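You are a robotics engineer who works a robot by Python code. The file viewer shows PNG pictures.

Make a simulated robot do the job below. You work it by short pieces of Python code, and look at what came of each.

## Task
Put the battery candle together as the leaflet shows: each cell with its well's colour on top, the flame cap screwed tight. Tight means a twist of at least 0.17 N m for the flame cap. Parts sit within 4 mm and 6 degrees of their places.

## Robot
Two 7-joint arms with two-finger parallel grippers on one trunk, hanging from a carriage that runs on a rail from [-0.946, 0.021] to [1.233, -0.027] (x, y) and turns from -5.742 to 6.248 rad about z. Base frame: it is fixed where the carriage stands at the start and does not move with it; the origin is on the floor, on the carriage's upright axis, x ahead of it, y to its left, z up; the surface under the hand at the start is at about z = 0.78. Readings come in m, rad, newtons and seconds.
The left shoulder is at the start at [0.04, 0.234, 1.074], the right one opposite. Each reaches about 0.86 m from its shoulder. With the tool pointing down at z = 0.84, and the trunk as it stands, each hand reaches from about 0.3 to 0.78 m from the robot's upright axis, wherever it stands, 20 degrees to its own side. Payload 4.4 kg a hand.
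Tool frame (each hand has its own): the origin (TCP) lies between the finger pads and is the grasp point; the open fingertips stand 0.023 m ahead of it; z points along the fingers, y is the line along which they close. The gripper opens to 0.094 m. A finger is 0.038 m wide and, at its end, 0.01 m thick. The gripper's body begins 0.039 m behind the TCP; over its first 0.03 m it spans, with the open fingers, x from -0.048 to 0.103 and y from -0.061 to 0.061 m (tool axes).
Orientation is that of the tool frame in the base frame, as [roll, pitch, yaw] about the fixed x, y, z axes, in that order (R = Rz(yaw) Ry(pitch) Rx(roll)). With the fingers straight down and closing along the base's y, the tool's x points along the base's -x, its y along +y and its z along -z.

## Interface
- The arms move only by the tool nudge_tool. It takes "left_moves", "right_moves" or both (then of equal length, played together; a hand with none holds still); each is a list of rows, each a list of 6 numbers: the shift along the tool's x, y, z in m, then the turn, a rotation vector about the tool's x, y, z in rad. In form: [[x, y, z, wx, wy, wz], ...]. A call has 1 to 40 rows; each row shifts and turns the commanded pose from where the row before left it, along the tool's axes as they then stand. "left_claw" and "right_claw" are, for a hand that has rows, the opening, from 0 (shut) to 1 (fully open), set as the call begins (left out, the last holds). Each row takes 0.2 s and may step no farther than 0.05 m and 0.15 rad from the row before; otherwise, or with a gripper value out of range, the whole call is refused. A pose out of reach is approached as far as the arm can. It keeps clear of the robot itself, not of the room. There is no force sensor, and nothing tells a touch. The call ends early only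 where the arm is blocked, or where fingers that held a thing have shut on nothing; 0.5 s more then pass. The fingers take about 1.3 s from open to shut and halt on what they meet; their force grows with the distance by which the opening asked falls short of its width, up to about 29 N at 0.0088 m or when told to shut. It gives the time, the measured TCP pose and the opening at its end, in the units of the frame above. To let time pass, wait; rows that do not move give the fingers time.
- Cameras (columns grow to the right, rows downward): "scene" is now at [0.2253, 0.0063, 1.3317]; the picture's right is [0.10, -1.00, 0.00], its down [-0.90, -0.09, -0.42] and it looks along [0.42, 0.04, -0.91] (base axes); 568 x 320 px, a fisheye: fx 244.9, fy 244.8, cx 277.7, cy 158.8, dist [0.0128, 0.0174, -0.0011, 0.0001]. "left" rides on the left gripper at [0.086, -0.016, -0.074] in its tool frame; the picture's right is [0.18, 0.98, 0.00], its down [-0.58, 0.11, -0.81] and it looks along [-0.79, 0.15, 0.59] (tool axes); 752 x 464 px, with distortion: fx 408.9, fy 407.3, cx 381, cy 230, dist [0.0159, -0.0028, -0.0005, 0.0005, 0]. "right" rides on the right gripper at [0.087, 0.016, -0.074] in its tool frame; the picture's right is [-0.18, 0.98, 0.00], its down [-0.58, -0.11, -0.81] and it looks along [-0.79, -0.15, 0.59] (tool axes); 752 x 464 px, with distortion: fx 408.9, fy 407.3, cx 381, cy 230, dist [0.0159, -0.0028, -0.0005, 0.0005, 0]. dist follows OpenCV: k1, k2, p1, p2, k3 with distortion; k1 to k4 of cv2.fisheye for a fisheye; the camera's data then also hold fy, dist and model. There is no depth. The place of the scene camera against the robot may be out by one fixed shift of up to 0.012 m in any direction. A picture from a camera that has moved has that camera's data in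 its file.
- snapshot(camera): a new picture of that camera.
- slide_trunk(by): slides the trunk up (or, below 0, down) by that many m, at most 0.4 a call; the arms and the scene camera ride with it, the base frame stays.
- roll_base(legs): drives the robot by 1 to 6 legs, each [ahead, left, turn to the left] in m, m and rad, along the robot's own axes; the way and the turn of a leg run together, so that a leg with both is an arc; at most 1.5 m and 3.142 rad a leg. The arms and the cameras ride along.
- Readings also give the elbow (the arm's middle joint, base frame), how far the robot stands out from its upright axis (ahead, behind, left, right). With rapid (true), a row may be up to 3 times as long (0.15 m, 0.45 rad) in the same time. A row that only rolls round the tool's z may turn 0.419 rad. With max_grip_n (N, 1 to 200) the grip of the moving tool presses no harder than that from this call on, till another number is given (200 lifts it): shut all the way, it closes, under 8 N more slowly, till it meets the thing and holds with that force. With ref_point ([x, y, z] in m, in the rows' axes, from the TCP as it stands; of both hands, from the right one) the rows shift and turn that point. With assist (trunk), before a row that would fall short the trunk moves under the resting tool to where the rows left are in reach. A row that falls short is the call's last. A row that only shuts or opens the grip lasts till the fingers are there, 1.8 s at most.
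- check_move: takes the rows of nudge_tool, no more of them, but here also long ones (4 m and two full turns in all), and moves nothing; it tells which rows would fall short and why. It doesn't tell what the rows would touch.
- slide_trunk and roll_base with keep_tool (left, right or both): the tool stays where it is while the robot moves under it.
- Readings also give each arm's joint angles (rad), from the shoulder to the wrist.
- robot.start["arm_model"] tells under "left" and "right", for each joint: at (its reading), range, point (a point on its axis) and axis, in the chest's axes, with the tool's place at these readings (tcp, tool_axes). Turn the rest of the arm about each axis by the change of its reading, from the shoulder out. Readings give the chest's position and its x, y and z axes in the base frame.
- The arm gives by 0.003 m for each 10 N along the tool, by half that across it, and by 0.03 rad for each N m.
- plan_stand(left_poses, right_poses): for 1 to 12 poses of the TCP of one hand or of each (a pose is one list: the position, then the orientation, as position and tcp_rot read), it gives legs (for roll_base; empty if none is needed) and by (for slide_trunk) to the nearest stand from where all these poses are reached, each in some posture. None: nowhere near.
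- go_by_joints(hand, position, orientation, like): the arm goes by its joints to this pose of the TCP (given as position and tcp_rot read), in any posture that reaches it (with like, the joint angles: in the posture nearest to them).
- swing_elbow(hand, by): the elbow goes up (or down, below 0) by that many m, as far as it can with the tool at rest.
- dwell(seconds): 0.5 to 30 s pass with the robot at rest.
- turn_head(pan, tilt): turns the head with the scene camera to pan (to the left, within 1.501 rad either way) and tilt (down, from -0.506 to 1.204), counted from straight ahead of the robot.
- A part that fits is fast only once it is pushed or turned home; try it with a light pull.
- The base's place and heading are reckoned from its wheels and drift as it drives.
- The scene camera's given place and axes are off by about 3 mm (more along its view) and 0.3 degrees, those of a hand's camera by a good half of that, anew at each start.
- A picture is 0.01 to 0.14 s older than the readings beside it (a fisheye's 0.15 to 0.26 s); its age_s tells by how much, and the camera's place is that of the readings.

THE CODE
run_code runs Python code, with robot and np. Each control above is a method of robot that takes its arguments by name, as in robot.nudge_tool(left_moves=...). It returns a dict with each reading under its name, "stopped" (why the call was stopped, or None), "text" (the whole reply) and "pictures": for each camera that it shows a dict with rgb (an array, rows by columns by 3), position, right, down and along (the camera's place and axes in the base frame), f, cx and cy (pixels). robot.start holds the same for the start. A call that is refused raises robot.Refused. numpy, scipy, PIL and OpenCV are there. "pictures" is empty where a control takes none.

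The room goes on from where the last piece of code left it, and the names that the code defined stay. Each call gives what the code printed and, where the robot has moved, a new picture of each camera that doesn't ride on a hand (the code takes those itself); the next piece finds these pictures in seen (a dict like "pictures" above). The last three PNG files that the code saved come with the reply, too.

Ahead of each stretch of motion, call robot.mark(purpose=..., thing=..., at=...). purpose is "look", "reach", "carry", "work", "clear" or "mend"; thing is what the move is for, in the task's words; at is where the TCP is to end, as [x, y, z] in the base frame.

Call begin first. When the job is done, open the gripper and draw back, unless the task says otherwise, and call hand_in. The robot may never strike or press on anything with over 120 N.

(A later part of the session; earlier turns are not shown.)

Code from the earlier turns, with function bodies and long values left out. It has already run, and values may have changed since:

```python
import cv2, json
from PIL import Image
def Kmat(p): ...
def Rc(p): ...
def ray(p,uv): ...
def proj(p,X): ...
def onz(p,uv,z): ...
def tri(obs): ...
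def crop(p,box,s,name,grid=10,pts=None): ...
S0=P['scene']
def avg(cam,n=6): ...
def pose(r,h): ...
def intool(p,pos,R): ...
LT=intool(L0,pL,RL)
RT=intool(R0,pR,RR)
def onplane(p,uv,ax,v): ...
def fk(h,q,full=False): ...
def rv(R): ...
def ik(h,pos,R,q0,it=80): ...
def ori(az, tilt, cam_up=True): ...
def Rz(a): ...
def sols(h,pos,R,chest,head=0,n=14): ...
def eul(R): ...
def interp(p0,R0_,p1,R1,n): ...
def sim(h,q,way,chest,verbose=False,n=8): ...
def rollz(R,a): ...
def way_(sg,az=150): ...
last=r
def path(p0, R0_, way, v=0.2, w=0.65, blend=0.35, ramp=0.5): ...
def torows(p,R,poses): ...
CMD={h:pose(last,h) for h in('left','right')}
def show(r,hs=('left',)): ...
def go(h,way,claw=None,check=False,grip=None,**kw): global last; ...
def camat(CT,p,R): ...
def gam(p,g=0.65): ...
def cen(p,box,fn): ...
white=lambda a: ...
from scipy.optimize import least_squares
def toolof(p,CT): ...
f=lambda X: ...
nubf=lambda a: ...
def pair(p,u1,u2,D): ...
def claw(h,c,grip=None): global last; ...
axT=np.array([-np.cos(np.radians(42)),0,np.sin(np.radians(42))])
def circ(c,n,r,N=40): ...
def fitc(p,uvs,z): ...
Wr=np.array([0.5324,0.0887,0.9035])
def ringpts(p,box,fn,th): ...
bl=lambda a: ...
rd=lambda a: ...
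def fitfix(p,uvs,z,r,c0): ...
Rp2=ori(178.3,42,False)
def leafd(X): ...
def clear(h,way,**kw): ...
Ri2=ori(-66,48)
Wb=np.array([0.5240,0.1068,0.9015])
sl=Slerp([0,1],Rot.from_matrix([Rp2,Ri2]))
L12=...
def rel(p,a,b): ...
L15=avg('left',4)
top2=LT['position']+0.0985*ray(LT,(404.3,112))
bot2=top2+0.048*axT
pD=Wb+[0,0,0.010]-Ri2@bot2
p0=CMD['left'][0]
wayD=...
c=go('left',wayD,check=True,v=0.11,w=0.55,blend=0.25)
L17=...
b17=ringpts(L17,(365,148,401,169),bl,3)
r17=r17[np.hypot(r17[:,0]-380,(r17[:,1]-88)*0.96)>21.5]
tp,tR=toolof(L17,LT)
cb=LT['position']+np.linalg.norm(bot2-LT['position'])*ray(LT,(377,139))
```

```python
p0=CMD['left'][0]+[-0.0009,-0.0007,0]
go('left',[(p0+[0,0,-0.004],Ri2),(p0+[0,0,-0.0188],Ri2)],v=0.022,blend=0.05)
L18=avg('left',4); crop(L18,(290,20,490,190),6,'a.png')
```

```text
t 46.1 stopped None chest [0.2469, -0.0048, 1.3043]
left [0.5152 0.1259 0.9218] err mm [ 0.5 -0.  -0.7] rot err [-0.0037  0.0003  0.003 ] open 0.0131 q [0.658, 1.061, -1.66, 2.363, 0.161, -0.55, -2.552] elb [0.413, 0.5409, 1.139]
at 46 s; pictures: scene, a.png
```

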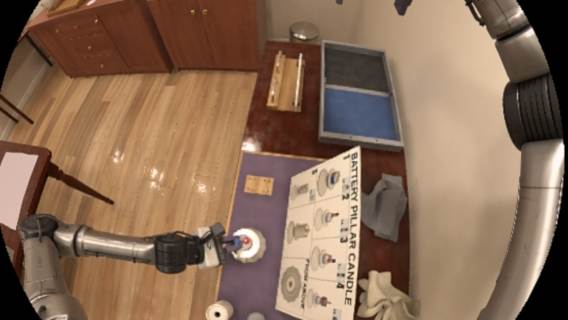

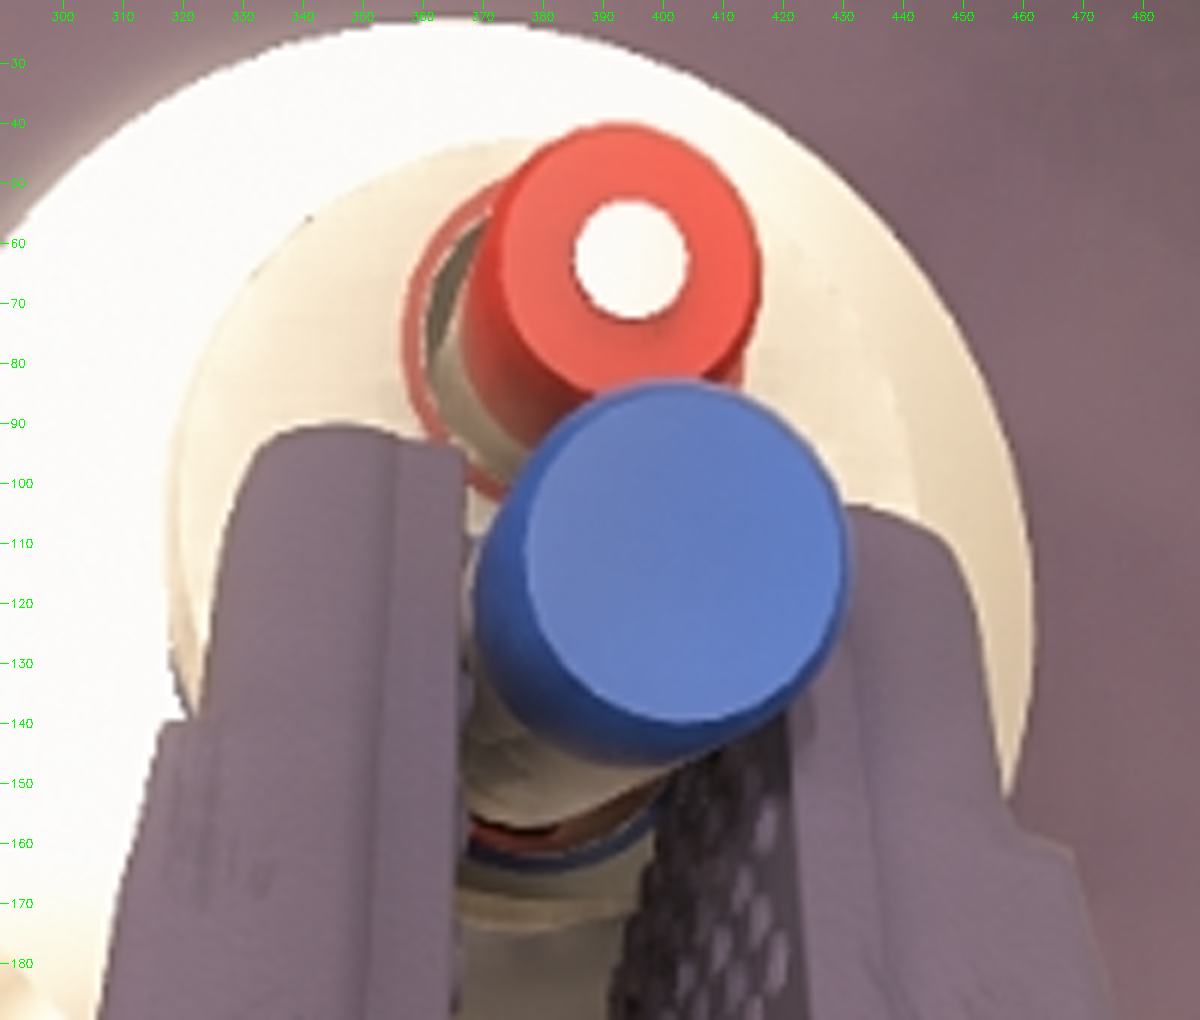

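```python
robot.mark(purpose='clear',thing='second cell',at=CMD['left'][0].tolist())
claw('left',0.6)
L19=avg('left',4); crop(L19,(290,20,490,190),6,'a.png'); Image.fromarray(L19['rgb']).save('b.png')
print('cap bottom',fitc(L17,[(622.7,249),(631,225),(645,215),(630,270),(639,278)],0.79))
for z in (0.825,0.83,0.835,0.84): print('shoulder',fitc(L17,[(657.7,256),(696,215),(730,252),(689,292),(670,228),(718,278)],z),'top',fitc(L17,[(670.5,256),(703,222.5),(697,287.3),(680,234),(681,282)],z+0.004))
for z in(0.855,0.86,0.865,0.87,0.875): print(z,onz(L17,(730,261),z),onz(L17,(747,264),z))
print('S0 cap',onz(S0,(261.3,226.5),0.84),onz(S0,(259.7,223.7),0.885),'sleeve',onz(S0,(208.2,210.3),0.8733),fitc(S0,[(192,210),(222.7,209),(208,194),(207,224.8)],0.885), fitc(S0,[(230.5,217),(217,231),(226.5,227),(227,208)],0.8))
crop(L12,(590,40,720,250),5,'c.png')
```

```text
t 47.0 stopped None chest [0.2469, -0.0048, 1.3043]
left [0.5152 0.1259 0.9217] err mm [ 0.5 -0.  -0.8] rot err [-0.0028  0.0007 -0.    ] open 0.0566 q [0.658, 1.061, -1.66, 2.363, 0.161, -0.55, -2.552] elb [0.4122, 0.5421, 1.1351]
cap bottom (array([0.3046, 0.0459, 0.79  ]), np.float64(0.02522014260780424), np.float64(0.0003237150895973699))
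shoulder (array([0.3073, 0.047 , 0.825 ]), np.float64(0.025302241000775223), np.float64(0.0004808623336772476)) top (array([0.3068, 0.047 , 0.829 ]), np.float64(0.020825265984720075), np.float64(6.506517048645785e-05))
shoulder (array([0.3122, 0.0488, 0.83  ]), np.float64(0.02475575631393466), np.float64(0.00047047653813168597)) top (array([0.3118, 0.0489, 0.834 ]), np.float64(0.020367567831208775), np.float64(6.36351667388825e-05))
shoulder (array([0.317 , 0.0507, 0.835 ]), np.float64(0.02420927162709245), np.float64(0.0004600907425889658)) top (array([0.3167, 0.0508, 0.839 ]), np.float64(0.019909869677700438), np.float64(6.220516299355189e-05))
shoulder (array([0.3218, 0.0525, 0.84  ]), np.float64(0.023662786940249453), np.float64(0.00044970494704428196)) top (array([0.3216, 0.0526, 0.844 ]), np.float64(0.019452171524189443), np.float64(6.077515924571286e-05))
0.855 [0.3143 0.0501 0.855 ] [0.3037 0.046  0.855 ]
0.86 [0.3196 0.0521 0.86  ] [0.3094 0.0482 0.86  ]
0.865 [0.325  0.0542 0.865 ] [0.315  0.0503 0.865 ]
0.87 [0.3304 0.0562 0.87  ] [0.3207 0.0524 0.87  ]
0.875 [0.3358 0.0582 0.875 ] [0.3263 0.0546 0.875 ]
S0 cap [0.3001 0.0466 0.84  ] [0.2981 0.0464 0.885 ] sleeve [0.3138 0.1511 0.8733] (array([0.3134, 0.1499, 0.885 ]), np.float64(0.030562475693446105), np.float64(0.000184904171652768)) (array([0.3145, 0.1509, 0.8   ]), np.float64(0.030997353206960235), np.float64(0.00014652237687824698))
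at 47 s; pictures: scene, a.png, b.png, c.png
```

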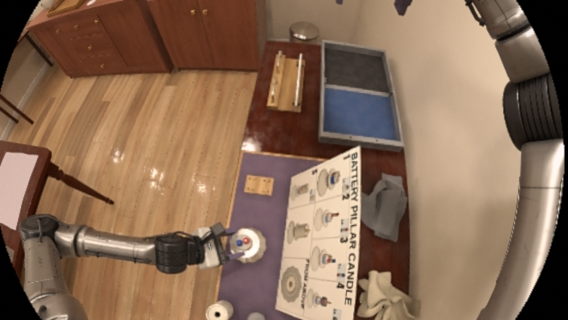

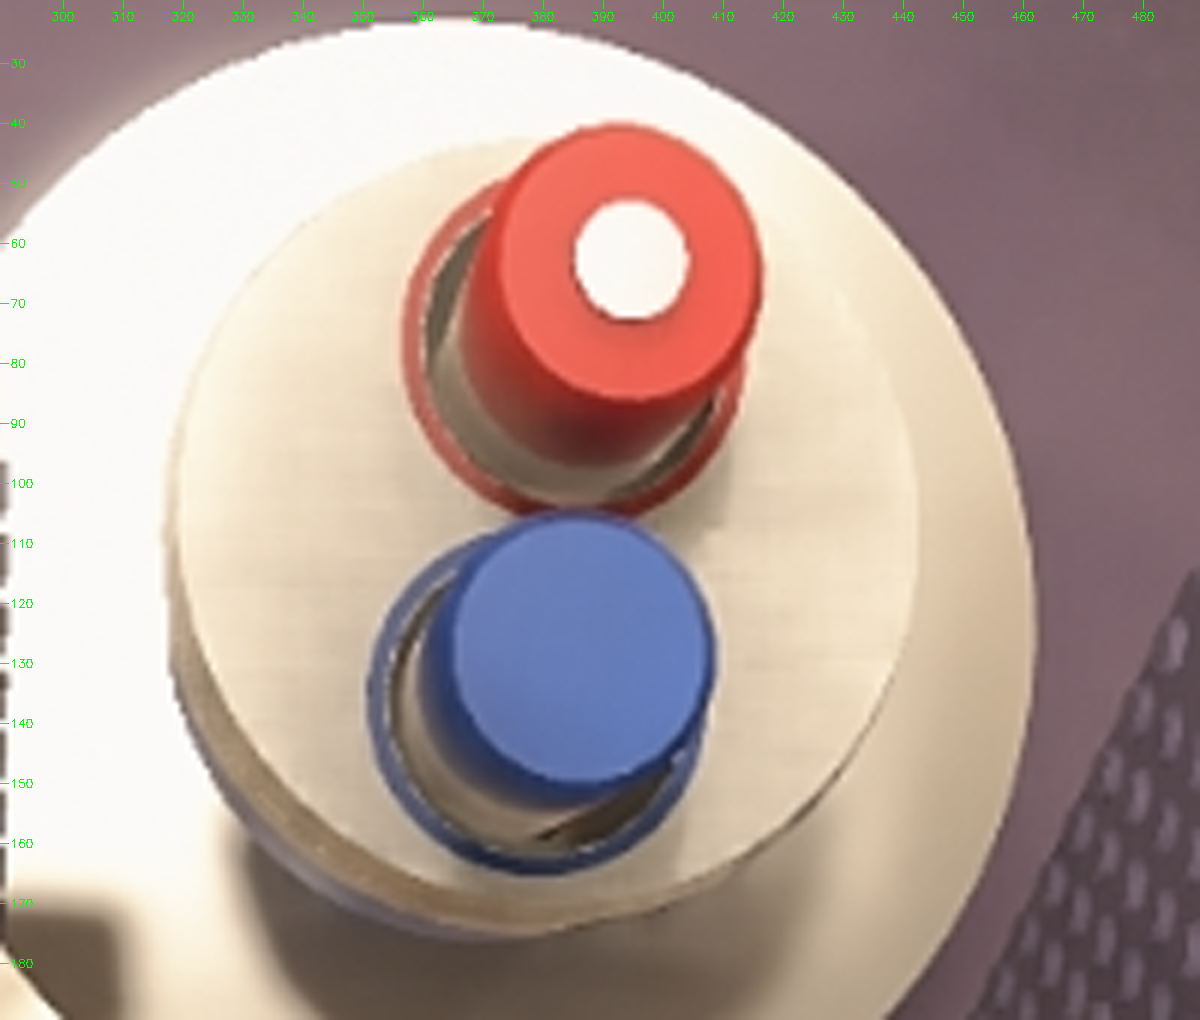

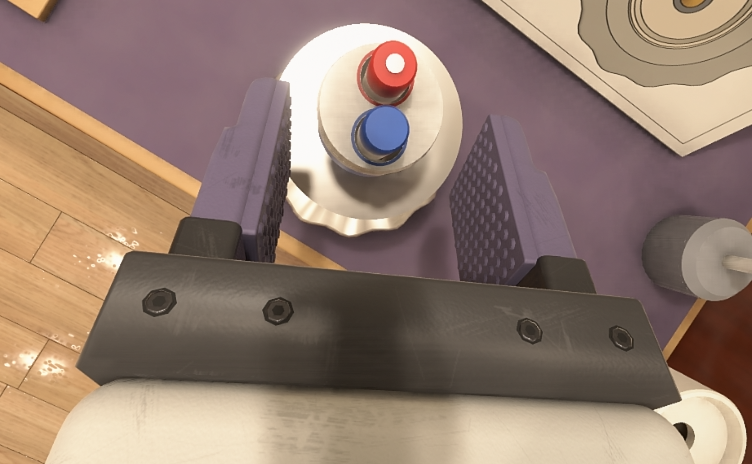

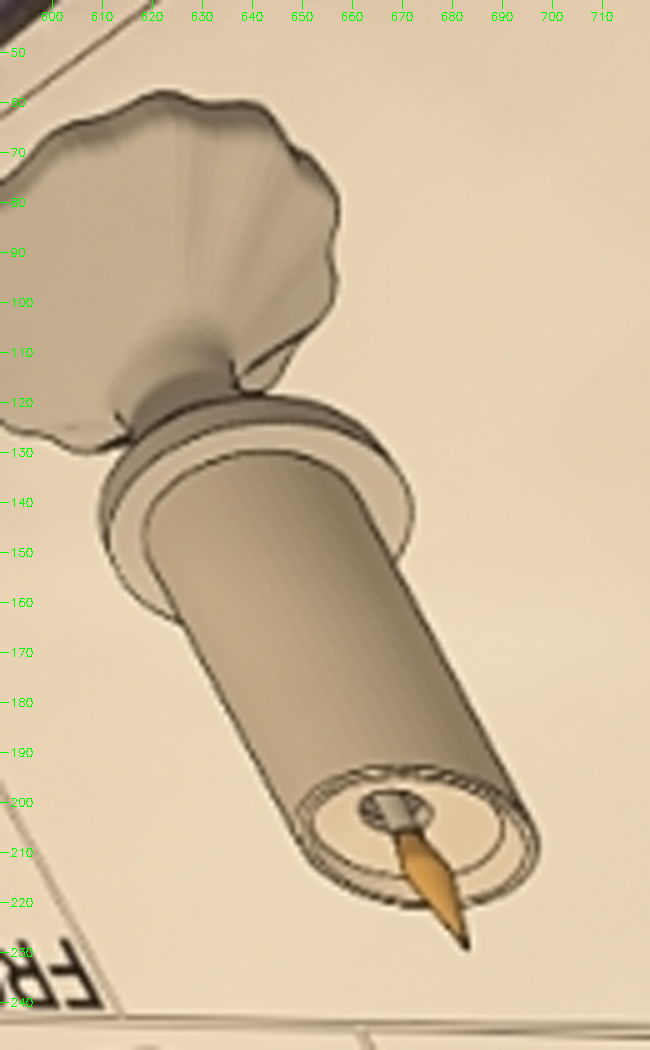

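```python
A=np.array([0.762,-0.0155,0.799]);Bq=onz(L17,(661,157),0.799);Tq=np.array([0.757,-0.168,1.058]); print(Bq)
ex=(Bq-A)/np.linalg.norm(Bq-A); ey=Tq-A; ey-=ex*(ey@ex); ey/=np.linalg.norm(ey)
gx,gy=np.meshgrid(np.linspace(0.1,0.27,850),np.linspace(0.2,0,1000))
uv=proj(L12,A+np.outer(gx.ravel(),ex)+np.outer(gy.ravel(),ey)).reshape(1000,850,2).astype(np.float32)
crop(cv2.remap(L12['rgb'],uv[...,0],uv[...,1],cv2.INTER_CUBIC),(0,0,850,1000),1,'a.png',grid=50)
def armclear(h,q,chest):
    pts=fk(h,q,True)[2]+chest; seg=np.r_[np.linspace(pts[1],pts[3],10),np.linspace(pts[3],pts[5],10)]; return leafd(seg).min()
def sim2(h,q,way,chest,n=8):
    p,R=fk(h,q); p=p+chest
    for (p1,R1) in way:
        wm=9;we=0;wc=9
        for pp,RR_ in interp(p,R,p1,R1,n):
            q,e,m=ik(h,pp-chest,RR_,q,it=14); wm=min(wm,m);we=max(we,e);wc=min(wc,armclear(h,q,chest))
        print('  ',np.array(p1),q.round(2),'m',round(wm,2),'e',round(we,3),'elb',(fk(h,q,True)[2][3]+chest).round(2),'leaf',round(wc,3))
        p,R=np.array(p1),R1
def down(yaw): return Rz(np.radians(yaw))@ori(0,0,False)
for bx,cz in[(0.0,1.304),(0.05,1.304),(0.1,1.304),(0.05,1.38),(0.12,1.38)]:
    print(bx,cz); ch=np.array([bx,0,cz])
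    sim2('right',np.array(last['right_joint angles']),[((0.4,0.03,1.1),down(0)),((0.305,0.047,0.84),down(0)),((0.305,0.047,0.98),down(0)),((0.527,0.099,0.98),down(40)),((0.527,0.099,0.935),down(40)),((0.527,0.099,0.935),down(-100))],ch)
    sim2('left',np.array(last['left_joint angles']),[((0.522,0.11,0.857),ori(-66,90)),((0.35,0.22,0.95),ori(-66,45)),((0.315,0.152,0.87),ori(-66,45)),((0.527,0.099,1.06),ori(-66,45))],ch)
```

```text
[ 0.3449 -0.0043  0.799 ]
0.0 1.304
   [0.4  0.03 1.1 ] [ 1.69  0.22 -1.81  1.94 -1.54  1.33 -1.44] m 0.29 e 0.0 elb [ 0.41 -0.29  1.34] leaf 0.225
   [0.305 0.047 0.84 ] [ 1.04  0.14 -1.93  1.78 -2.2   1.31 -1.32] m 0.55 e 0.0 elb [ 0.36 -0.26  1.1 ] leaf 0.007
   [0.305 0.047 0.98 ] [ 1.33  0.14 -1.86  2.05 -1.93  1.41 -1.17] m 0.46 e 0.0 elb [ 0.4  -0.26  1.21] leaf 0.009
   [0.527 0.099 0.98 ] [ 1.38 -0.03 -1.77  1.21 -1.69  1.32 -2.57] m 0.37 e 0.0 elb [ 0.41 -0.19  1.23] leaf 0.112
   [0.527 0.099 0.935] [ 1.3  -0.05 -1.79  1.13 -1.74  1.27 -2.6 ] m 0.35 e 0.0 elb [ 0.4  -0.18  1.2 ] leaf 0.105
   [0.527 0.099 0.935] [ 1.24 -0.04 -1.7   1.13 -1.83  1.34 -0.17] m 0.35 e 0.0 elb [ 0.39 -0.19  1.18] leaf 0.091
   [0.522 0.11  0.857] [ 0.35  0.44 -0.74  1.21 -0.61  0.75 -2.06] m 0.26 e 0.0 elb [0.18 0.38 0.99] leaf 0.273
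   [0.35 0.22 0.95] [ 1.62  1.07 -2.53  2.23 -0.12 -0.2  -1.94] m 0.03 e 0.0 elb [0.24 0.55 1.29] leaf 0.293
   [0.315 0.152 0.87 ] [ 0.99  0.97 -2.03  2.14  0.   -0.39 -2.25] m 0.18 e 0.0 elb [0.23 0.53 1.16] leaf 0.327
   [0.527 0.099 1.06 ] [ 1.94  0.53 -2.5   1.9   0.69 -0.01 -2.12] m 0.07 e 0.0 elb [0.36 0.41 1.4 ] leaf 0.328
0.05 1.304
   [0.4  0.03 1.1 ] [ 1.7   0.2  -1.82  2.08 -1.57  1.31 -1.28] m 0.29 e 0.0 elb [ 0.46 -0.28  1.34] leaf 0.228
   [0.305 0.047 0.84 ] [ 1.    0.13 -1.98  1.88 -2.27  1.35 -1.19] m 0.42 e 0.0 elb [ 0.4  -0.25  1.09] leaf 0.007
   [0.305 0.047 0.98 ] [ 1.31  0.09 -1.9   2.15 -1.98  1.43 -1.01] m 0.36 e 0.0 elb [ 0.45 -0.24  1.2 ] leaf 0.003
   [0.527 0.099 0.98 ] [ 1.38  0.01 -1.8   1.42 -1.73  1.32 -2.39] m 0.41 e 0.0 elb [ 0.46 -0.21  1.23] leaf 0.112
   [0.527 0.099 0.935] [ 1.3  -0.   -1.82  1.35 -1.79  1.28 -2.42] m 0.4 e 0.0 elb [ 0.45 -0.2   1.2 ] leaf 0.101
   [0.527 0.099 0.935] [ 1.24  0.01 -1.73  1.35 -1.87  1.35 -0.  ] m 0.4 e 0.0 elb [ 0.44 -0.21  1.18] leaf 0.085
   [0.522 0.11  0.857] [ 0.21  0.49 -0.69  1.39 -0.67  0.7  -2.04] m 0.24 e 0.0 elb [0.18 0.39 0.98] leaf 0.273
   [0.35 0.22 0.95] [ 1.42  1.22 -2.37  2.34  0.13 -0.28 -2.34] m 0.17 e 0.0 elb [0.24 0.58 1.26] leaf 0.293
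   [0.315 0.152 0.87 ] [ 0.84  1.02 -1.97  2.23 -0.11 -0.47 -2.26] m 0.18 e 0.0 elb [0.25 0.54 1.15] leaf 0.327
   [0.527 0.099 1.06 ] [ 1.83  0.69 -2.32  2.07  0.87 -0.23 -2.42] m 0.25 e 0.0 elb [0.39 0.46 1.36] leaf 0.328
0.1 1.304
   [0.4  0.03 1.1 ] [ 1.71  0.16 -1.83  2.21 -1.59  1.3  -1.11] m 0.3 e 0.0 elb [ 0.51 -0.26  1.35] leaf 0.232
   [0.305 0.047 0.84 ] [ 0.96  0.09 -2.03  1.96 -2.33  1.4  -1.06] m 0.3 e 0.0 elb [ 0.44 -0.24  1.08] leaf 0.004
   [0.305 0.047 0.98 ] [ 1.29  0.02 -1.94  2.24 -2.02  1.47 -0.85] m 0.27 e 0.0 elb [ 0.5  -0.21  1.19] leaf 0.001
   [0.527 0.099 0.98 ] [ 1.38  0.03 -1.82  1.59 -1.77  1.33 -2.23] m 0.34 e 0.0 elb [ 0.51 -0.22  1.23] leaf 0.109
   [0.527 0.099 0.935] [ 1.29  0.02 -1.84  1.52 -1.84  1.29 -2.26] m 0.42 e 0.0 elb [ 0.5  -0.21  1.19] leaf 0.097
   [0.527 0.099 0.935] [ 1.23  0.04 -1.76  1.52 -1.91  1.37  0.16] m 0.43 e 0.0 elb [ 0.49 -0.22  1.17] leaf 0.081
   [0.522 0.11  0.857] [ 0.06  0.52 -0.63  1.54 -0.73  0.66 -2.03] m 0.23 e 0.0 elb [0.19 0.4  0.97] leaf 0.273
   [0.35 0.22 0.95] [ 1.16  1.33 -2.19  2.44  0.11 -0.35 -2.47] m 0.08 e 0.0 elb [0.24 0.59 1.24] leaf 0.293
   [0.315 0.152 0.87 ] [ 0.67  1.06 -1.91  2.3  -0.23 -0.53 -2.26] m 0.09 e 0.0 elb [0.26 0.55 1.13] leaf 0.327
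   [0.527 0.099 1.06 ] [ 1.68  0.82 -2.14  2.24  0.79 -0.43 -2.45] m 0.14 e 0.0 elb [0.41 0.49 1.32] leaf 0.328
0.05 1.38
   [0.4  0.03 1.1 ] [ 1.51  0.2  -1.87  2.03 -1.77  1.33 -1.28] m 0.3 e 0.0 elb [ 0.46 -0.28  1.35] leaf 0.229
   [0.305 0.047 0.84 ] [ 0.86  0.12 -1.99  1.67 -2.37  1.25 -1.3 ] m 0.49 e 0.0 elb [ 0.37 -0.25  1.12] leaf 0.009
   [0.305 0.047 0.98 ] [ 1.12  0.12 -1.93  2.02 -2.16  1.43 -1.11] m 0.49 e 0.0 elb [ 0.42 -0.25  1.21] leaf 0.019
   [0.527 0.099 0.98 ] [ 1.24 -0.02 -1.83  1.28 -1.83  1.25 -2.45] m 0.38 e 0.0 elb [ 0.44 -0.2   1.25] leaf 0.115
   [0.527 0.099 0.935] [ 1.16 -0.05 -1.85  1.17 -1.87  1.19 -2.5 ] m 0.35 e 0.0 elb [ 0.43 -0.19  1.23] leaf 0.124
   [0.527 0.099 0.935] [ 1.09 -0.03 -1.72  1.17 -1.98  1.28 -0.09] m 0.36 e 0.0 elb [ 0.42 -0.19  1.2 ] leaf 0.107
   [0.522 0.11  0.857] [ 0.21  0.32 -0.58  1.04 -0.72  0.92 -2.19] m 0.27 e 0.0 elb [0.19 0.34 1.03] leaf 0.273
   [0.35 0.22 0.95] [ 0.06  1.12 -0.92  2.15 -2.18  0.47 -0.38] m 0.37 e 0.0 elb [0.12 0.56 1.2 ] leaf 0.293
   [0.315 0.152 0.87 ] [-0.31  0.65 -0.54  1.99 -2.29  0.7  -0.74] m 0.38 e 0.0 elb [0.02 0.45 1.08] leaf 0.327
   [0.527 0.099 1.06 ] [ 0.45  0.59 -0.7   1.97 -2.13  1.12 -0.33] m 0.44 e 0.0 elb [0.25 0.43 1.1 ] leaf 0.328
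0.12 1.38
   [0.4  0.03 1.1 ] [ 1.5   0.14 -1.9   2.2  -1.83  1.34 -1.04] m 0.31 e 0.0 elb [ 0.53 -0.26  1.34] leaf 0.23
   [0.305 0.047 0.84 ] [ 0.8   0.09 -2.06  1.77 -2.48  1.32 -1.14] m 0.33 e 0.0 elb [ 0.42 -0.24  1.11] leaf 0.004
   [0.305 0.047 0.98 ] [ 1.07  0.05 -2.01  2.13 -2.24  1.49 -0.92] m 0.38 e 0.0 elb [ 0.48 -0.22  1.19] leaf 0.009
   [0.527 0.099 0.98 ] [ 1.23  0.02 -1.86  1.53 -1.92  1.28 -2.23] m 0.42 e 0.0 elb [ 0.51 -0.21  1.25] leaf 0.108
   [0.527 0.099 0.935] [ 1.14 -0.   -1.88  1.43 -1.97  1.23 -2.27] m 0.4 e 0.0 elb [ 0.5  -0.2   1.22] leaf 0.113
   [0.527 0.099 0.935] [ 1.06  0.02 -1.77  1.43 -2.06  1.32  0.13] m 0.41 e 0.0 elb [ 0.48 -0.21  1.19] leaf 0.097
   [0.522 0.11  0.857] [ 0.01  0.36 -0.51  1.27 -0.8   0.87 -2.17] m 0.25 e 0.0 elb [0.19 0.35 1.02] leaf 0.273
   [0.35 0.22 0.95] [-0.43  1.05 -0.52  2.26 -2.26  0.54 -0.51] m 0.25 e 0.0 elb [0.1  0.55 1.19] leaf 0.293
   [0.315 0.152 0.87 ] [-0.58  0.54 -0.37  2.08 -2.32  0.74 -0.92] m 0.27 e 0.0 elb [0.   0.42 1.09] leaf 0.327
   [0.527 0.099 1.06 ] [ 0.22  0.55 -0.56  2.18 -2.25  1.24 -0.32] m 0.28 e 0.0 elb [0.26 0.42 1.07] leaf 0.328
at 47 s; pictures: a.png
```

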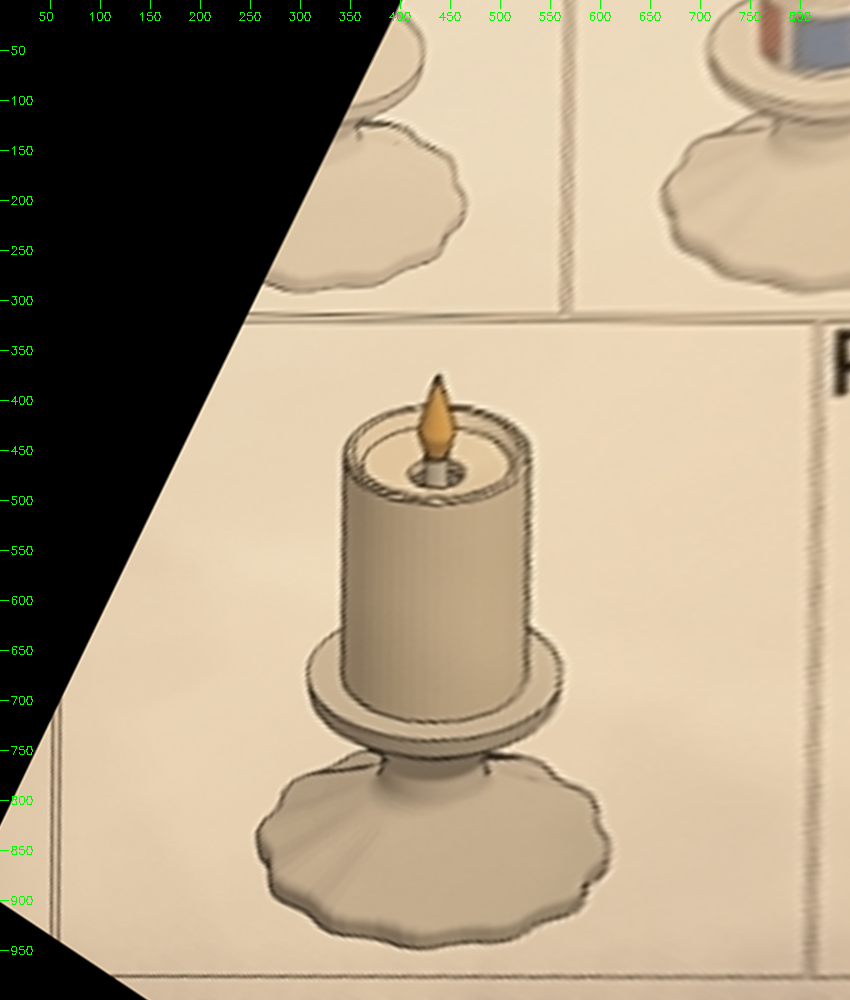

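```python
for bx,cz in[(0.247,1.45),(0.247,1.5),(0.247,1.55),(0.18,1.48)]:
    print(bx,cz); ch=np.array([bx,-0.005,cz])
    sim2('right',np.array(last['right_joint angles']),[((0.42,0.04,1.1),down(60)),((0.305,0.047,0.84),down(100)),((0.305,0.047,0.98),down(100)),((0.527,0.099,0.98),down(90)),((0.527,0.099,0.935),down(90)),((0.527,0.099,0.935),down(-70)),((0.527,0.099,0.935),down(-220))],ch)
    sim2('left',np.array(last['left_joint angles']),[((0.5,0.16,0.9),ori(-70,70)),((0.524,0.11,0.857),ori(-75,90)),((0.35,0.22,0.95),ori(-80,45)),((0.315,0.152,0.87),ori(-80,45)),((0.527,0.099,1.06),ori(-80,45))],ch)
```

```text
0.247 1.45
   [0.42 0.04 1.1 ] [ 1.26 -0.04 -2.04  2.25 -2.1   1.44 -1.79] m 0.22 e 0.0 elb [ 0.64 -0.2   1.32] leaf 0.228
   [0.305 0.047 0.84 ] [ 0.64 -0.09 -2.36  1.61 -2.62  1.22 -2.59] m 0.21 e 0.0 elb [ 0.49 -0.18  1.14] leaf 0.039
   [0.305 0.047 0.98 ] [ 0.84 -0.13 -2.28  2.04 -2.46  1.5  -2.41] m 0.22 e 0.0 elb [ 0.55 -0.17  1.19] leaf 0.046
   [0.527 0.099 0.98 ] [ 1.17 -0.1  -2.13  1.67 -2.06  1.14 -2.71] m 0.28 e 0.0 elb [ 0.62 -0.18  1.29] leaf 0.12
   [0.527 0.099 0.935] [ 1.09 -0.11 -2.18  1.55 -2.1   1.08 -2.76] m 0.24 e 0.0 elb [ 0.61 -0.17  1.26] leaf 0.151
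   [0.527 0.099 0.935] [ 0.86 -0.   -1.89  1.55 -2.3   1.32 -0.15] m 0.33 e 0.0 elb [ 0.56 -0.21  1.2 ] leaf 0.1
   [0.527 0.099 0.935] [ 0.78  0.02 -1.79  1.55 -2.37  1.39  2.4 ] m 0.4 e 0.0 elb [ 0.55 -0.22  1.18] leaf 0.086
   [0.5  0.16 0.9 ] [-0.26  0.69 -0.67  1.64 -0.92  0.55 -2.08] m 0.22 e 0.0 elb [0.23 0.45 1.15] leaf 0.35
   [0.524 0.11  0.857] [-0.18  0.23 -0.3   1.13 -1.05  1.21 -2.3 ] m 0.64 e 0.0 elb [0.25 0.31 1.08] leaf 0.281
   [0.35 0.22 0.95] [-0.66  1.02 -0.59  2.11 -2.    0.39 -1.16] m 0.4 e 0.0 elb [0.18 0.54 1.27] leaf 0.301
   [0.315 0.152 0.87 ] [-0.57  0.75 -0.75  1.87 -2.14  0.38 -1.22] m 0.43 e 0.0 elb [0.15 0.47 1.19] leaf 0.331
   [0.527 0.099 1.06 ] [-0.14  0.62 -0.54  2.28 -2.24  1.13 -0.66] m 0.24 e 0.0 elb [0.27 0.43 1.13] leaf 0.334
0.247 1.5
   [0.42 0.04 1.1 ] [ 1.13  0.   -2.08  2.15 -2.22  1.43 -1.87] m 0.27 e 0.0 elb [ 0.62 -0.21  1.33] leaf 0.228
   [0.305 0.047 0.84 ] [ 0.56 -0.1  -2.37  1.41 -2.64  1.1  -2.65] m 0.19 e 0.0 elb [ 0.46 -0.18  1.17] leaf 0.063
   [0.305 0.047 0.98 ] [ 0.77 -0.1  -2.31  1.9  -2.54  1.41 -2.48] m 0.2 e 0.0 elb [ 0.53 -0.18  1.22] leaf 0.069
   [0.527 0.099 0.98 ] [ 1.08 -0.12 -2.18  1.54 -2.11  1.08 -2.77] m 0.23 e 0.0 elb [ 0.6  -0.17  1.31] leaf 0.137
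   [0.527 0.099 0.935] [ 0.99 -0.14 -2.21  1.39 -2.13  1.01 -2.83] m 0.18 e 0.0 elb [ 0.58 -0.16  1.28] leaf 0.164
   [0.527 0.099 0.935] [ 0.78 -0.02 -1.9   1.39 -2.35  1.23 -0.22] m 0.31 e 0.0 elb [ 0.54 -0.2   1.23] leaf 0.12
   [0.527 0.099 0.935] [ 0.72 -0.01 -1.82  1.39 -2.41  1.28  2.34] m 0.38 e 0.0 elb [ 0.53 -0.21  1.21] leaf 0.111
   [0.5  0.16 0.9 ] [-0.25  0.55 -0.59  1.42 -0.94  0.68 -2.18] m 0.24 e 0.0 elb [0.23 0.41 1.18] leaf 0.35
   [0.524 0.11  0.857] [-0.05  0.14 -0.23  0.76 -1.1   1.35 -2.48] m 0.52 e 0.0 elb [0.3  0.28 1.13] leaf 0.281
   [0.35 0.22 0.95] [-0.66  0.86 -0.52  1.94 -1.83  0.48 -1.45] m 0.49 e 0.0 elb [0.15 0.5  1.28] leaf 0.301
   [0.315 0.152 0.87 ] [-0.39  0.74 -0.96  1.67 -1.91  0.23 -1.38] m 0.56 e 0.0 elb [0.19 0.46 1.22] leaf 0.331
   [0.527 0.099 1.06 ] [-0.15  0.62 -0.6   2.14 -2.23  1.   -0.75] m 0.37 e 0.0 elb [0.27 0.43 1.18] leaf 0.334
0.247 1.55
   [0.42 0.04 1.1 ] [ 1.01  0.03 -2.11  2.04 -2.33  1.41 -1.96] m 0.31 e 0.0 elb [ 0.6  -0.23  1.34] leaf 0.232
   [0.305 0.047 0.84 ] [ 0.47 -0.13 -2.38  1.17 -2.64  0.96 -2.72] m 0.18 e 0.0 elb [ 0.43 -0.17  1.21] leaf 0.086
   [0.305 0.047 0.98 ] [ 0.7  -0.09 -2.34  1.75 -2.59  1.31 -2.54] m 0.19 e 0.0 elb [ 0.51 -0.18  1.25] leaf 0.091
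   [0.527 0.099 0.98 ] [ 0.98 -0.14 -2.21  1.37 -2.14  1.   -2.83] m 0.17 e 0.0 elb [ 0.58 -0.16  1.33] leaf 0.153
   [0.527 0.099 0.935] [ 0.89 -0.17 -2.24  1.2  -2.14  0.93 -2.91] m 0.09 e 0.0 elb [ 0.56 -0.15  1.31] leaf 0.177
   [0.527 0.099 0.935] [ 0.7  -0.07 -1.92  1.2  -2.37  1.12 -0.3 ] m 0.27 e 0.0 elb [ 0.52 -0.18  1.26] leaf 0.144
   [0.527 0.099 0.935] [ 0.67 -0.06 -1.86  1.2  -2.42  1.15  2.28] m 0.33 e 0.0 elb [ 0.51 -0.19  1.25] leaf 0.138
   [0.5  0.16 0.9 ] [-0.2   0.42 -0.52  1.16 -0.97  0.83 -2.31] m 0.26 e 0.0 elb [0.24 0.37 1.2 ] leaf 0.35
   [0.524 0.11  0.857] [ 0.12  0.08 -0.18  0.33 -1.13  1.47 -2.7 ] m 0.24 e 0.02 elb [0.36 0.25 1.18] leaf 0.284
   [0.35 0.22 0.95] [-0.64  0.69 -0.44  1.75 -1.73  0.59 -1.69] m 0.4 e 0.0 elb [0.13 0.46 1.29] leaf 0.301
   [0.315 0.152 0.87 ] [-0.37  0.63 -0.93  1.45 -1.45  0.26 -1.9 ] m 0.57 e 0.0 elb [0.19 0.43 1.25] leaf 0.331
   [0.527 0.099 1.06 ] [-0.1   0.64 -0.72  1.99 -2.2   0.85 -0.82] m 0.52 e 0.0 elb [0.28 0.44 1.24] leaf 0.334
0.18 1.48
   [0.42 0.04 1.1 ] [ 1.25  0.07 -2.02  2.09 -2.1   1.35 -2.03] m 0.32 e 0.0 elb [ 0.57 -0.24  1.35] leaf 0.235
   [0.305 0.047 0.84 ] [ 0.71 -0.08 -2.35  1.46 -2.52  1.06 -2.71] m 0.22 e 0.0 elb [ 0.45 -0.19  1.18] leaf 0.065
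   [0.305 0.047 0.98 ] [ 0.94 -0.07 -2.27  1.93 -2.41  1.32 -2.54] m 0.22 e 0.0 elb [ 0.51 -0.19  1.24] leaf 0.072
   [0.527 0.099 0.98 ] [ 1.18 -0.11 -2.17  1.44 -1.95  1.02 -2.93] m 0.07 e 0.0 elb [ 0.55 -0.17  1.32] leaf 0.149
   [0.527 0.099 0.935] [ 1.09 -0.14 -2.2   1.3  -1.97  0.96 -2.99] m 0.01 e 0.0 elb [ 0.54 -0.16  1.29] leaf 0.169
   [0.527 0.099 0.935] [ 0.85 -0.03 -1.83  1.3  -2.24  1.22 -0.37] m 0.31 e 0.0 elb [ 0.5  -0.2   1.23] leaf 0.122
   [0.527 0.099 0.935] [ 0.82 -0.02 -1.78  1.3  -2.28  1.25  2.22] m 0.37 e 0.0 elb [ 0.49 -0.2   1.22] leaf 0.116
   [0.5  0.16 0.9 ] [-0.05  0.61 -0.74  1.4  -0.85  0.63 -2.11] m 0.25 e 0.0 elb [0.23 0.43 1.16] leaf 0.35
   [0.524 0.11  0.857] [ 0.08  0.17 -0.32  0.72 -1.03  1.31 -2.41] m 0.57 e 0.0 elb [0.28 0.28 1.11] leaf 0.281
   [0.35 0.22 0.95] [-0.48  0.9  -0.56  1.97 -1.85  0.56 -1.28] m 0.55 e 0.0 elb [0.13 0.51 1.25] leaf 0.301
   [0.315 0.152 0.87 ] [-0.33  0.74 -0.87  1.73 -1.98  0.38 -1.25] m 0.57 e 0.0 elb [0.15 0.46 1.2 ] leaf 0.331
   [0.527 0.099 1.06 ] [ 0.11  0.66 -0.72  2.05 -2.12  0.99 -0.68] m 0.47 e 0.0 elb [0.28 0.44 1.18] leaf 0.334
at 47 s; pictures: none, as the robot has not moved
```

```python
rb=ringpts(L19,(349,118,400,166),bl,3); 
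print('top',fitc(L19,[(319,105),(442.3,108),(380,42),(382,171),(335,62),(427,152)],0.9),'plate',fitc(L19,[(366,22.5),(462,122),(290,61),(438,189)],0.86))
robot.mark(purpose='reach',thing='flame cap (right hand) and candlestick plate (left hand)',at=[0.305,0.047,0.843])
prev=last
last=robot.slide_trunk(by=0.195)
for h in CMD: CMD[h]=(CMD[h][0]+[0,0,0.195],CMD[h][1])
show(last,('left','right'))
C=np.array([0.5268,0.099,0.9]); Rh=ori(-66,90); fh=Rh[:,2]
pH=np.r_[C[:2],0.857]-0.008*fh
Cc=np.array([0.305,0.047,0.792]); Rcap=down(30)
pK=Cc+[0,0,0.13]+0.03*Rcap[:,0]
wl=[(pH-0.06*fh+[0,0,0.07],ori(-66,80)),(pH-0.055*fh+[0,0,0.008],Rh)]
wr=[((0.40,0.035,1.13),down(20)),(pK,Rcap)]
print(clear('right',wr)); go('left',wl+[(pH,Rh)],check=True); go('right',wr+[(Cc+[0,0,0.05],Rcap)],check=True)
```

```text
top (array([0.5278, 0.0983, 0.9   ]), np.float64(0.02068930742782717), np.float64(0.00023976933662338967)) plate (array([0.5279, 0.0976, 0.86  ]), np.float64(0.040958806388850785), np.float64(0.00019130600353645805))
t 50.0 stopped None chest [0.2469, -0.0053, 1.4983]
left [0.5152 0.1264 1.1164] err mm [ 0.5  0.5 -1.1] rot err [-0.0028  0.0007 -0.    ] open 0.0566 q [0.667, 1.063, -1.669, 2.365, 0.155, -0.548, -2.545] elb [0.4137, 0.5394, 1.33]
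right [ 0.8586 -0.1124  1.5784] err mm [ 1.9  1.5 -1.8] rot err [0. 0. 0.] open 0.094 q [1.869, 0.286, -1.36, 1.075, -1.447, 1.963, -2.297] elb [0.6376, -0.3165, 1.6139]
0.043
11 every row is in reach
28 every row is in reach
at 50 s; pictures: scene
```

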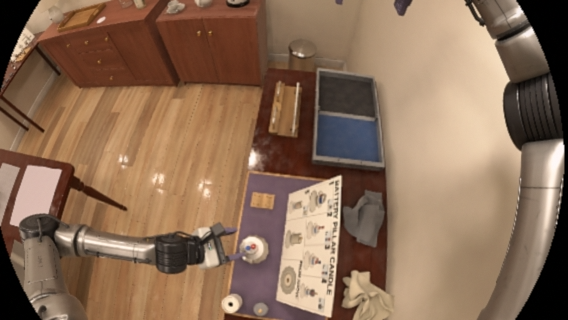

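```python
def go2(wl,wr,lclaw=None,rclaw=None,kl={},kr={},check=False):
    global last
    ps={'left':path(*CMD['left'],wl,**kl),'right':path(*CMD['right'],wr,**kr)}; n=max(len(v) for v in ps.values()); print([len(v) for v in ps.values()])
    a={h+'_moves':torows(*CMD[h],ps[h]+[ps[h][-1]]*(n-len(ps[h]))) for h in ps}
    if check: c=robot.check_move(**a); print(c['text']); return c
    if lclaw is not None:a['left_claw']=lclaw
    if rclaw is not None:a['right_claw']=rclaw
    last=robot.nudge_tool(**a)
    for h in ps: CMD[h]=pose(last,h) if last['stopped'] else ps[h][-1]
    if last['stopped']: print(last['text'])
    show(last,('left','right'))
C=np.array([0.5278,0.0983,0.9]); pH=np.r_[C[:2],0.857]-0.008*fh
wl=[(pH-0.06*fh+[0,0,0.07],ori(-66,80)),(pH-0.05*fh+[0,0,0.008],Rh)]
go2(wl,wr,lclaw=1.0,rclaw=0.74,kl=dict(v=0.08,w=0.3),kr=dict(v=0.21))
L20=avg('left',4);R20=avg('right',5)
Image.fromarray(L20['rgb']).save('a.png');Image.fromarray(R20['rgb']).save('b.png'); crop(gam(R20,0.8),(280,0,480,190),6,'c.png')
```

```text
[19, 24]
t 55.4 stopped None chest [0.2462, -0.0057, 1.4988]
left [0.5055 0.1504 0.8646] err mm [ 1.3 -0.9 -0.4] rot err [ 0.0023 -0.0016  0.0015] open 0.0943 q [-0.04, 0.447, -0.864, 0.927, -0.25, 1.089, -2.766] elb [0.2938, 0.3693, 1.1491]
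right [0.2805 0.0331 0.9202] err mm [ 1.5  1.1 -1.8] rot err [-0.0014 -0.0008  0.002 ] open 0.0703 q [0.682, -0.108, -2.419, 1.752, -2.618, 1.297, -1.236] elb [0.5034, -0.1785, 1.1961]
at 55 s; pictures: scene, a.png, b.png, c.png
```

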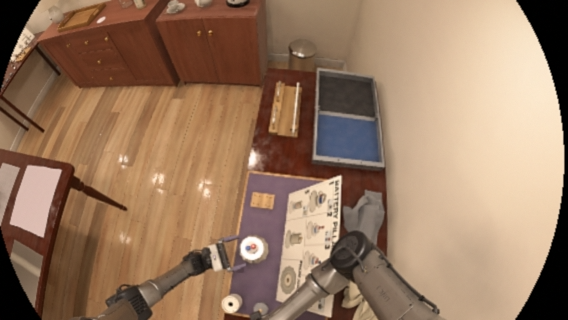

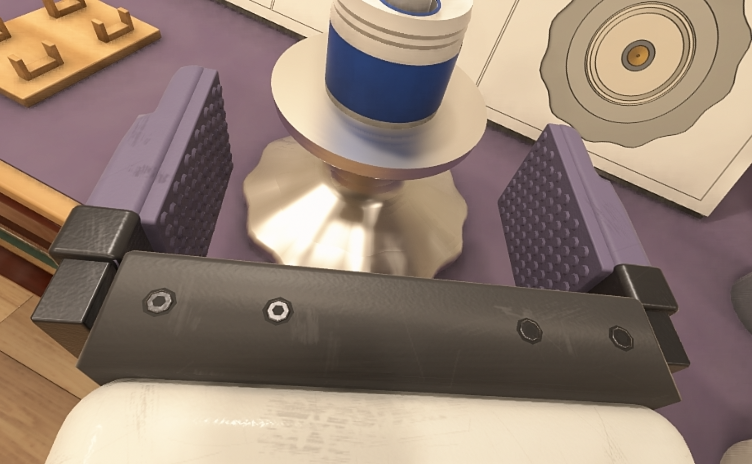

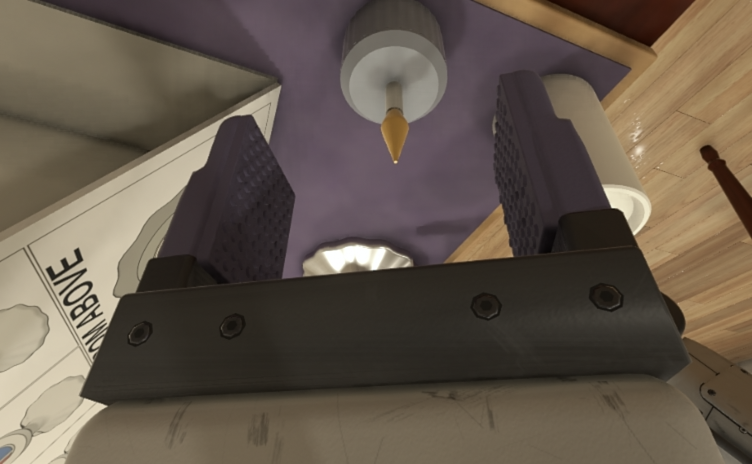

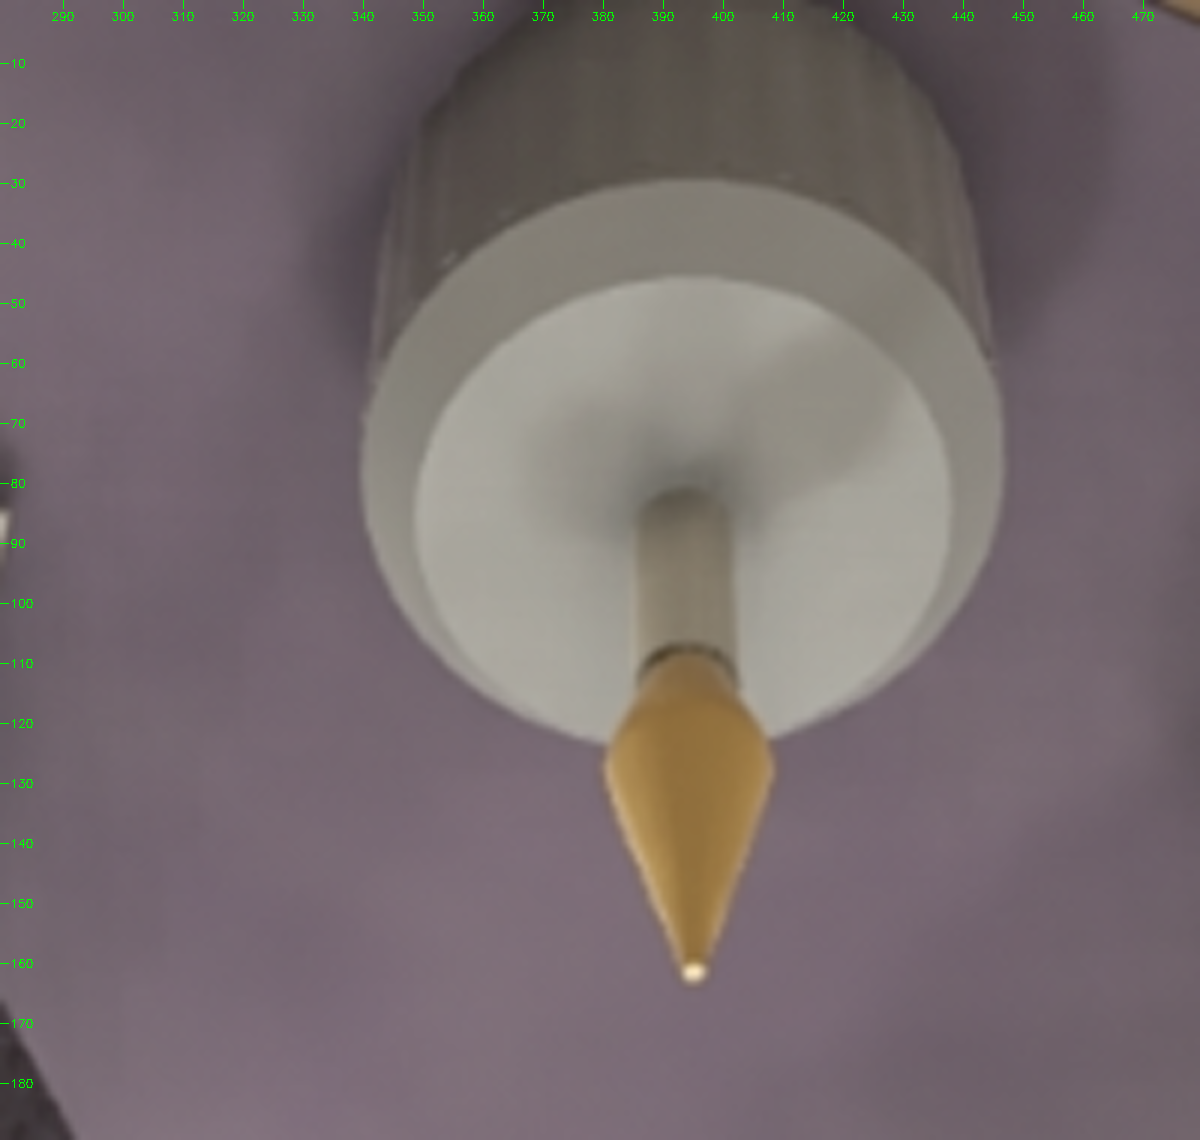

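```python
sh=[(339.3,78),(446.8,76),(395,29),(357,42),(432,44),(350,105),(439.5,101)]
tpz=[(348.5,86),(438,84),(395,45.2),(360,59.5),(426,57.5),(360,114.5),(425,114)]
def zaxis(p,uv,c):
    d=ray(p,uv); t=((np.array(c[:2])-p['position'][:2])@d[:2])/(d[:2]@d[:2]); return p['position']+t*d
def coax(p,uvs,c,z0):
    z=least_squares(lambda z:(fitc(p,uvs,z[0])[0][:2]-c[:2])*1000,[z0]).x[0]; return fitc(p,uvs,z)
for z in(0.824,0.827,0.83,0.833):
    c=fitc(R20,sh,z); print(c,coax(R20,tpz,c[0],z)[:2],'tip',zaxis(R20,(395,162),c[0]))
pl=[(271,80),(486.5,118),(385,169.3),(310,139),(455,160),(300,42)]
for z in(0.858,0.861,0.864): print(fitc(L20,pl,z))
print(toolof(L20,LT)[0],toolof(R20,RT)[0])
for o,a,b in[(0.094,(214,123),(547,68))]: print(pair(RT,a,b,np.array([0,o,0])))
crop(L20,(255,0,505,200),5,'a.png',pts=pl); crop(gam(R20,0.5),(190,55,590,255),3,'b.png',grid=20)
```

```text
(array([0.303 , 0.0464, 0.824 ]), np.float64(0.024906013975838442), np.float64(0.00031341334859235834)) (array([0.3031, 0.0463, 0.8298]), np.float64(0.02082904518272746)) tip [0.303  0.0463 0.877 ]
(array([0.3011, 0.0456, 0.827 ]), np.float64(0.024464939348162944), np.float64(0.00030786293509367166)) (array([0.3012, 0.0455, 0.8327]), np.float64(0.020460171902180673)) tip [0.3012 0.0456 0.8791]
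(array([0.2993, 0.0449, 0.83  ]), np.float64(0.024023864720493737), np.float64(0.00030231252160332553)) (array([0.2993, 0.0448, 0.8356]), np.float64(0.020091298577750525)) tip [0.2993 0.0448 0.8811]
(array([0.2974, 0.0441, 0.833 ]), np.float64(0.023582790092822596), np.float64(0.0002967621081103704)) (array([0.2975, 0.044 , 0.8385]), np.float64(0.01972242530523503)) tip [0.2975 0.044  0.8832]
(array([0.5292, 0.0934, 0.858 ]), np.float64(0.042063018117262194), np.float64(0.0006213088929131125))
(array([0.528 , 0.0977, 0.861 ]), np.float64(0.040731909948993276), np.float64(0.0006016472190861835))
(array([0.5267, 0.1019, 0.864 ]), np.float64(0.03940080178072524), np.float64(0.0005819855452599346))
[0.5054 0.153  0.8668] [0.2811 0.0332 0.9192]
(array([ 0.0185, -0.0469,  0.0229]), array([ 0.0003, -0.    ,  0.0002]))
at 55 s; pictures: a.png, b.png
```

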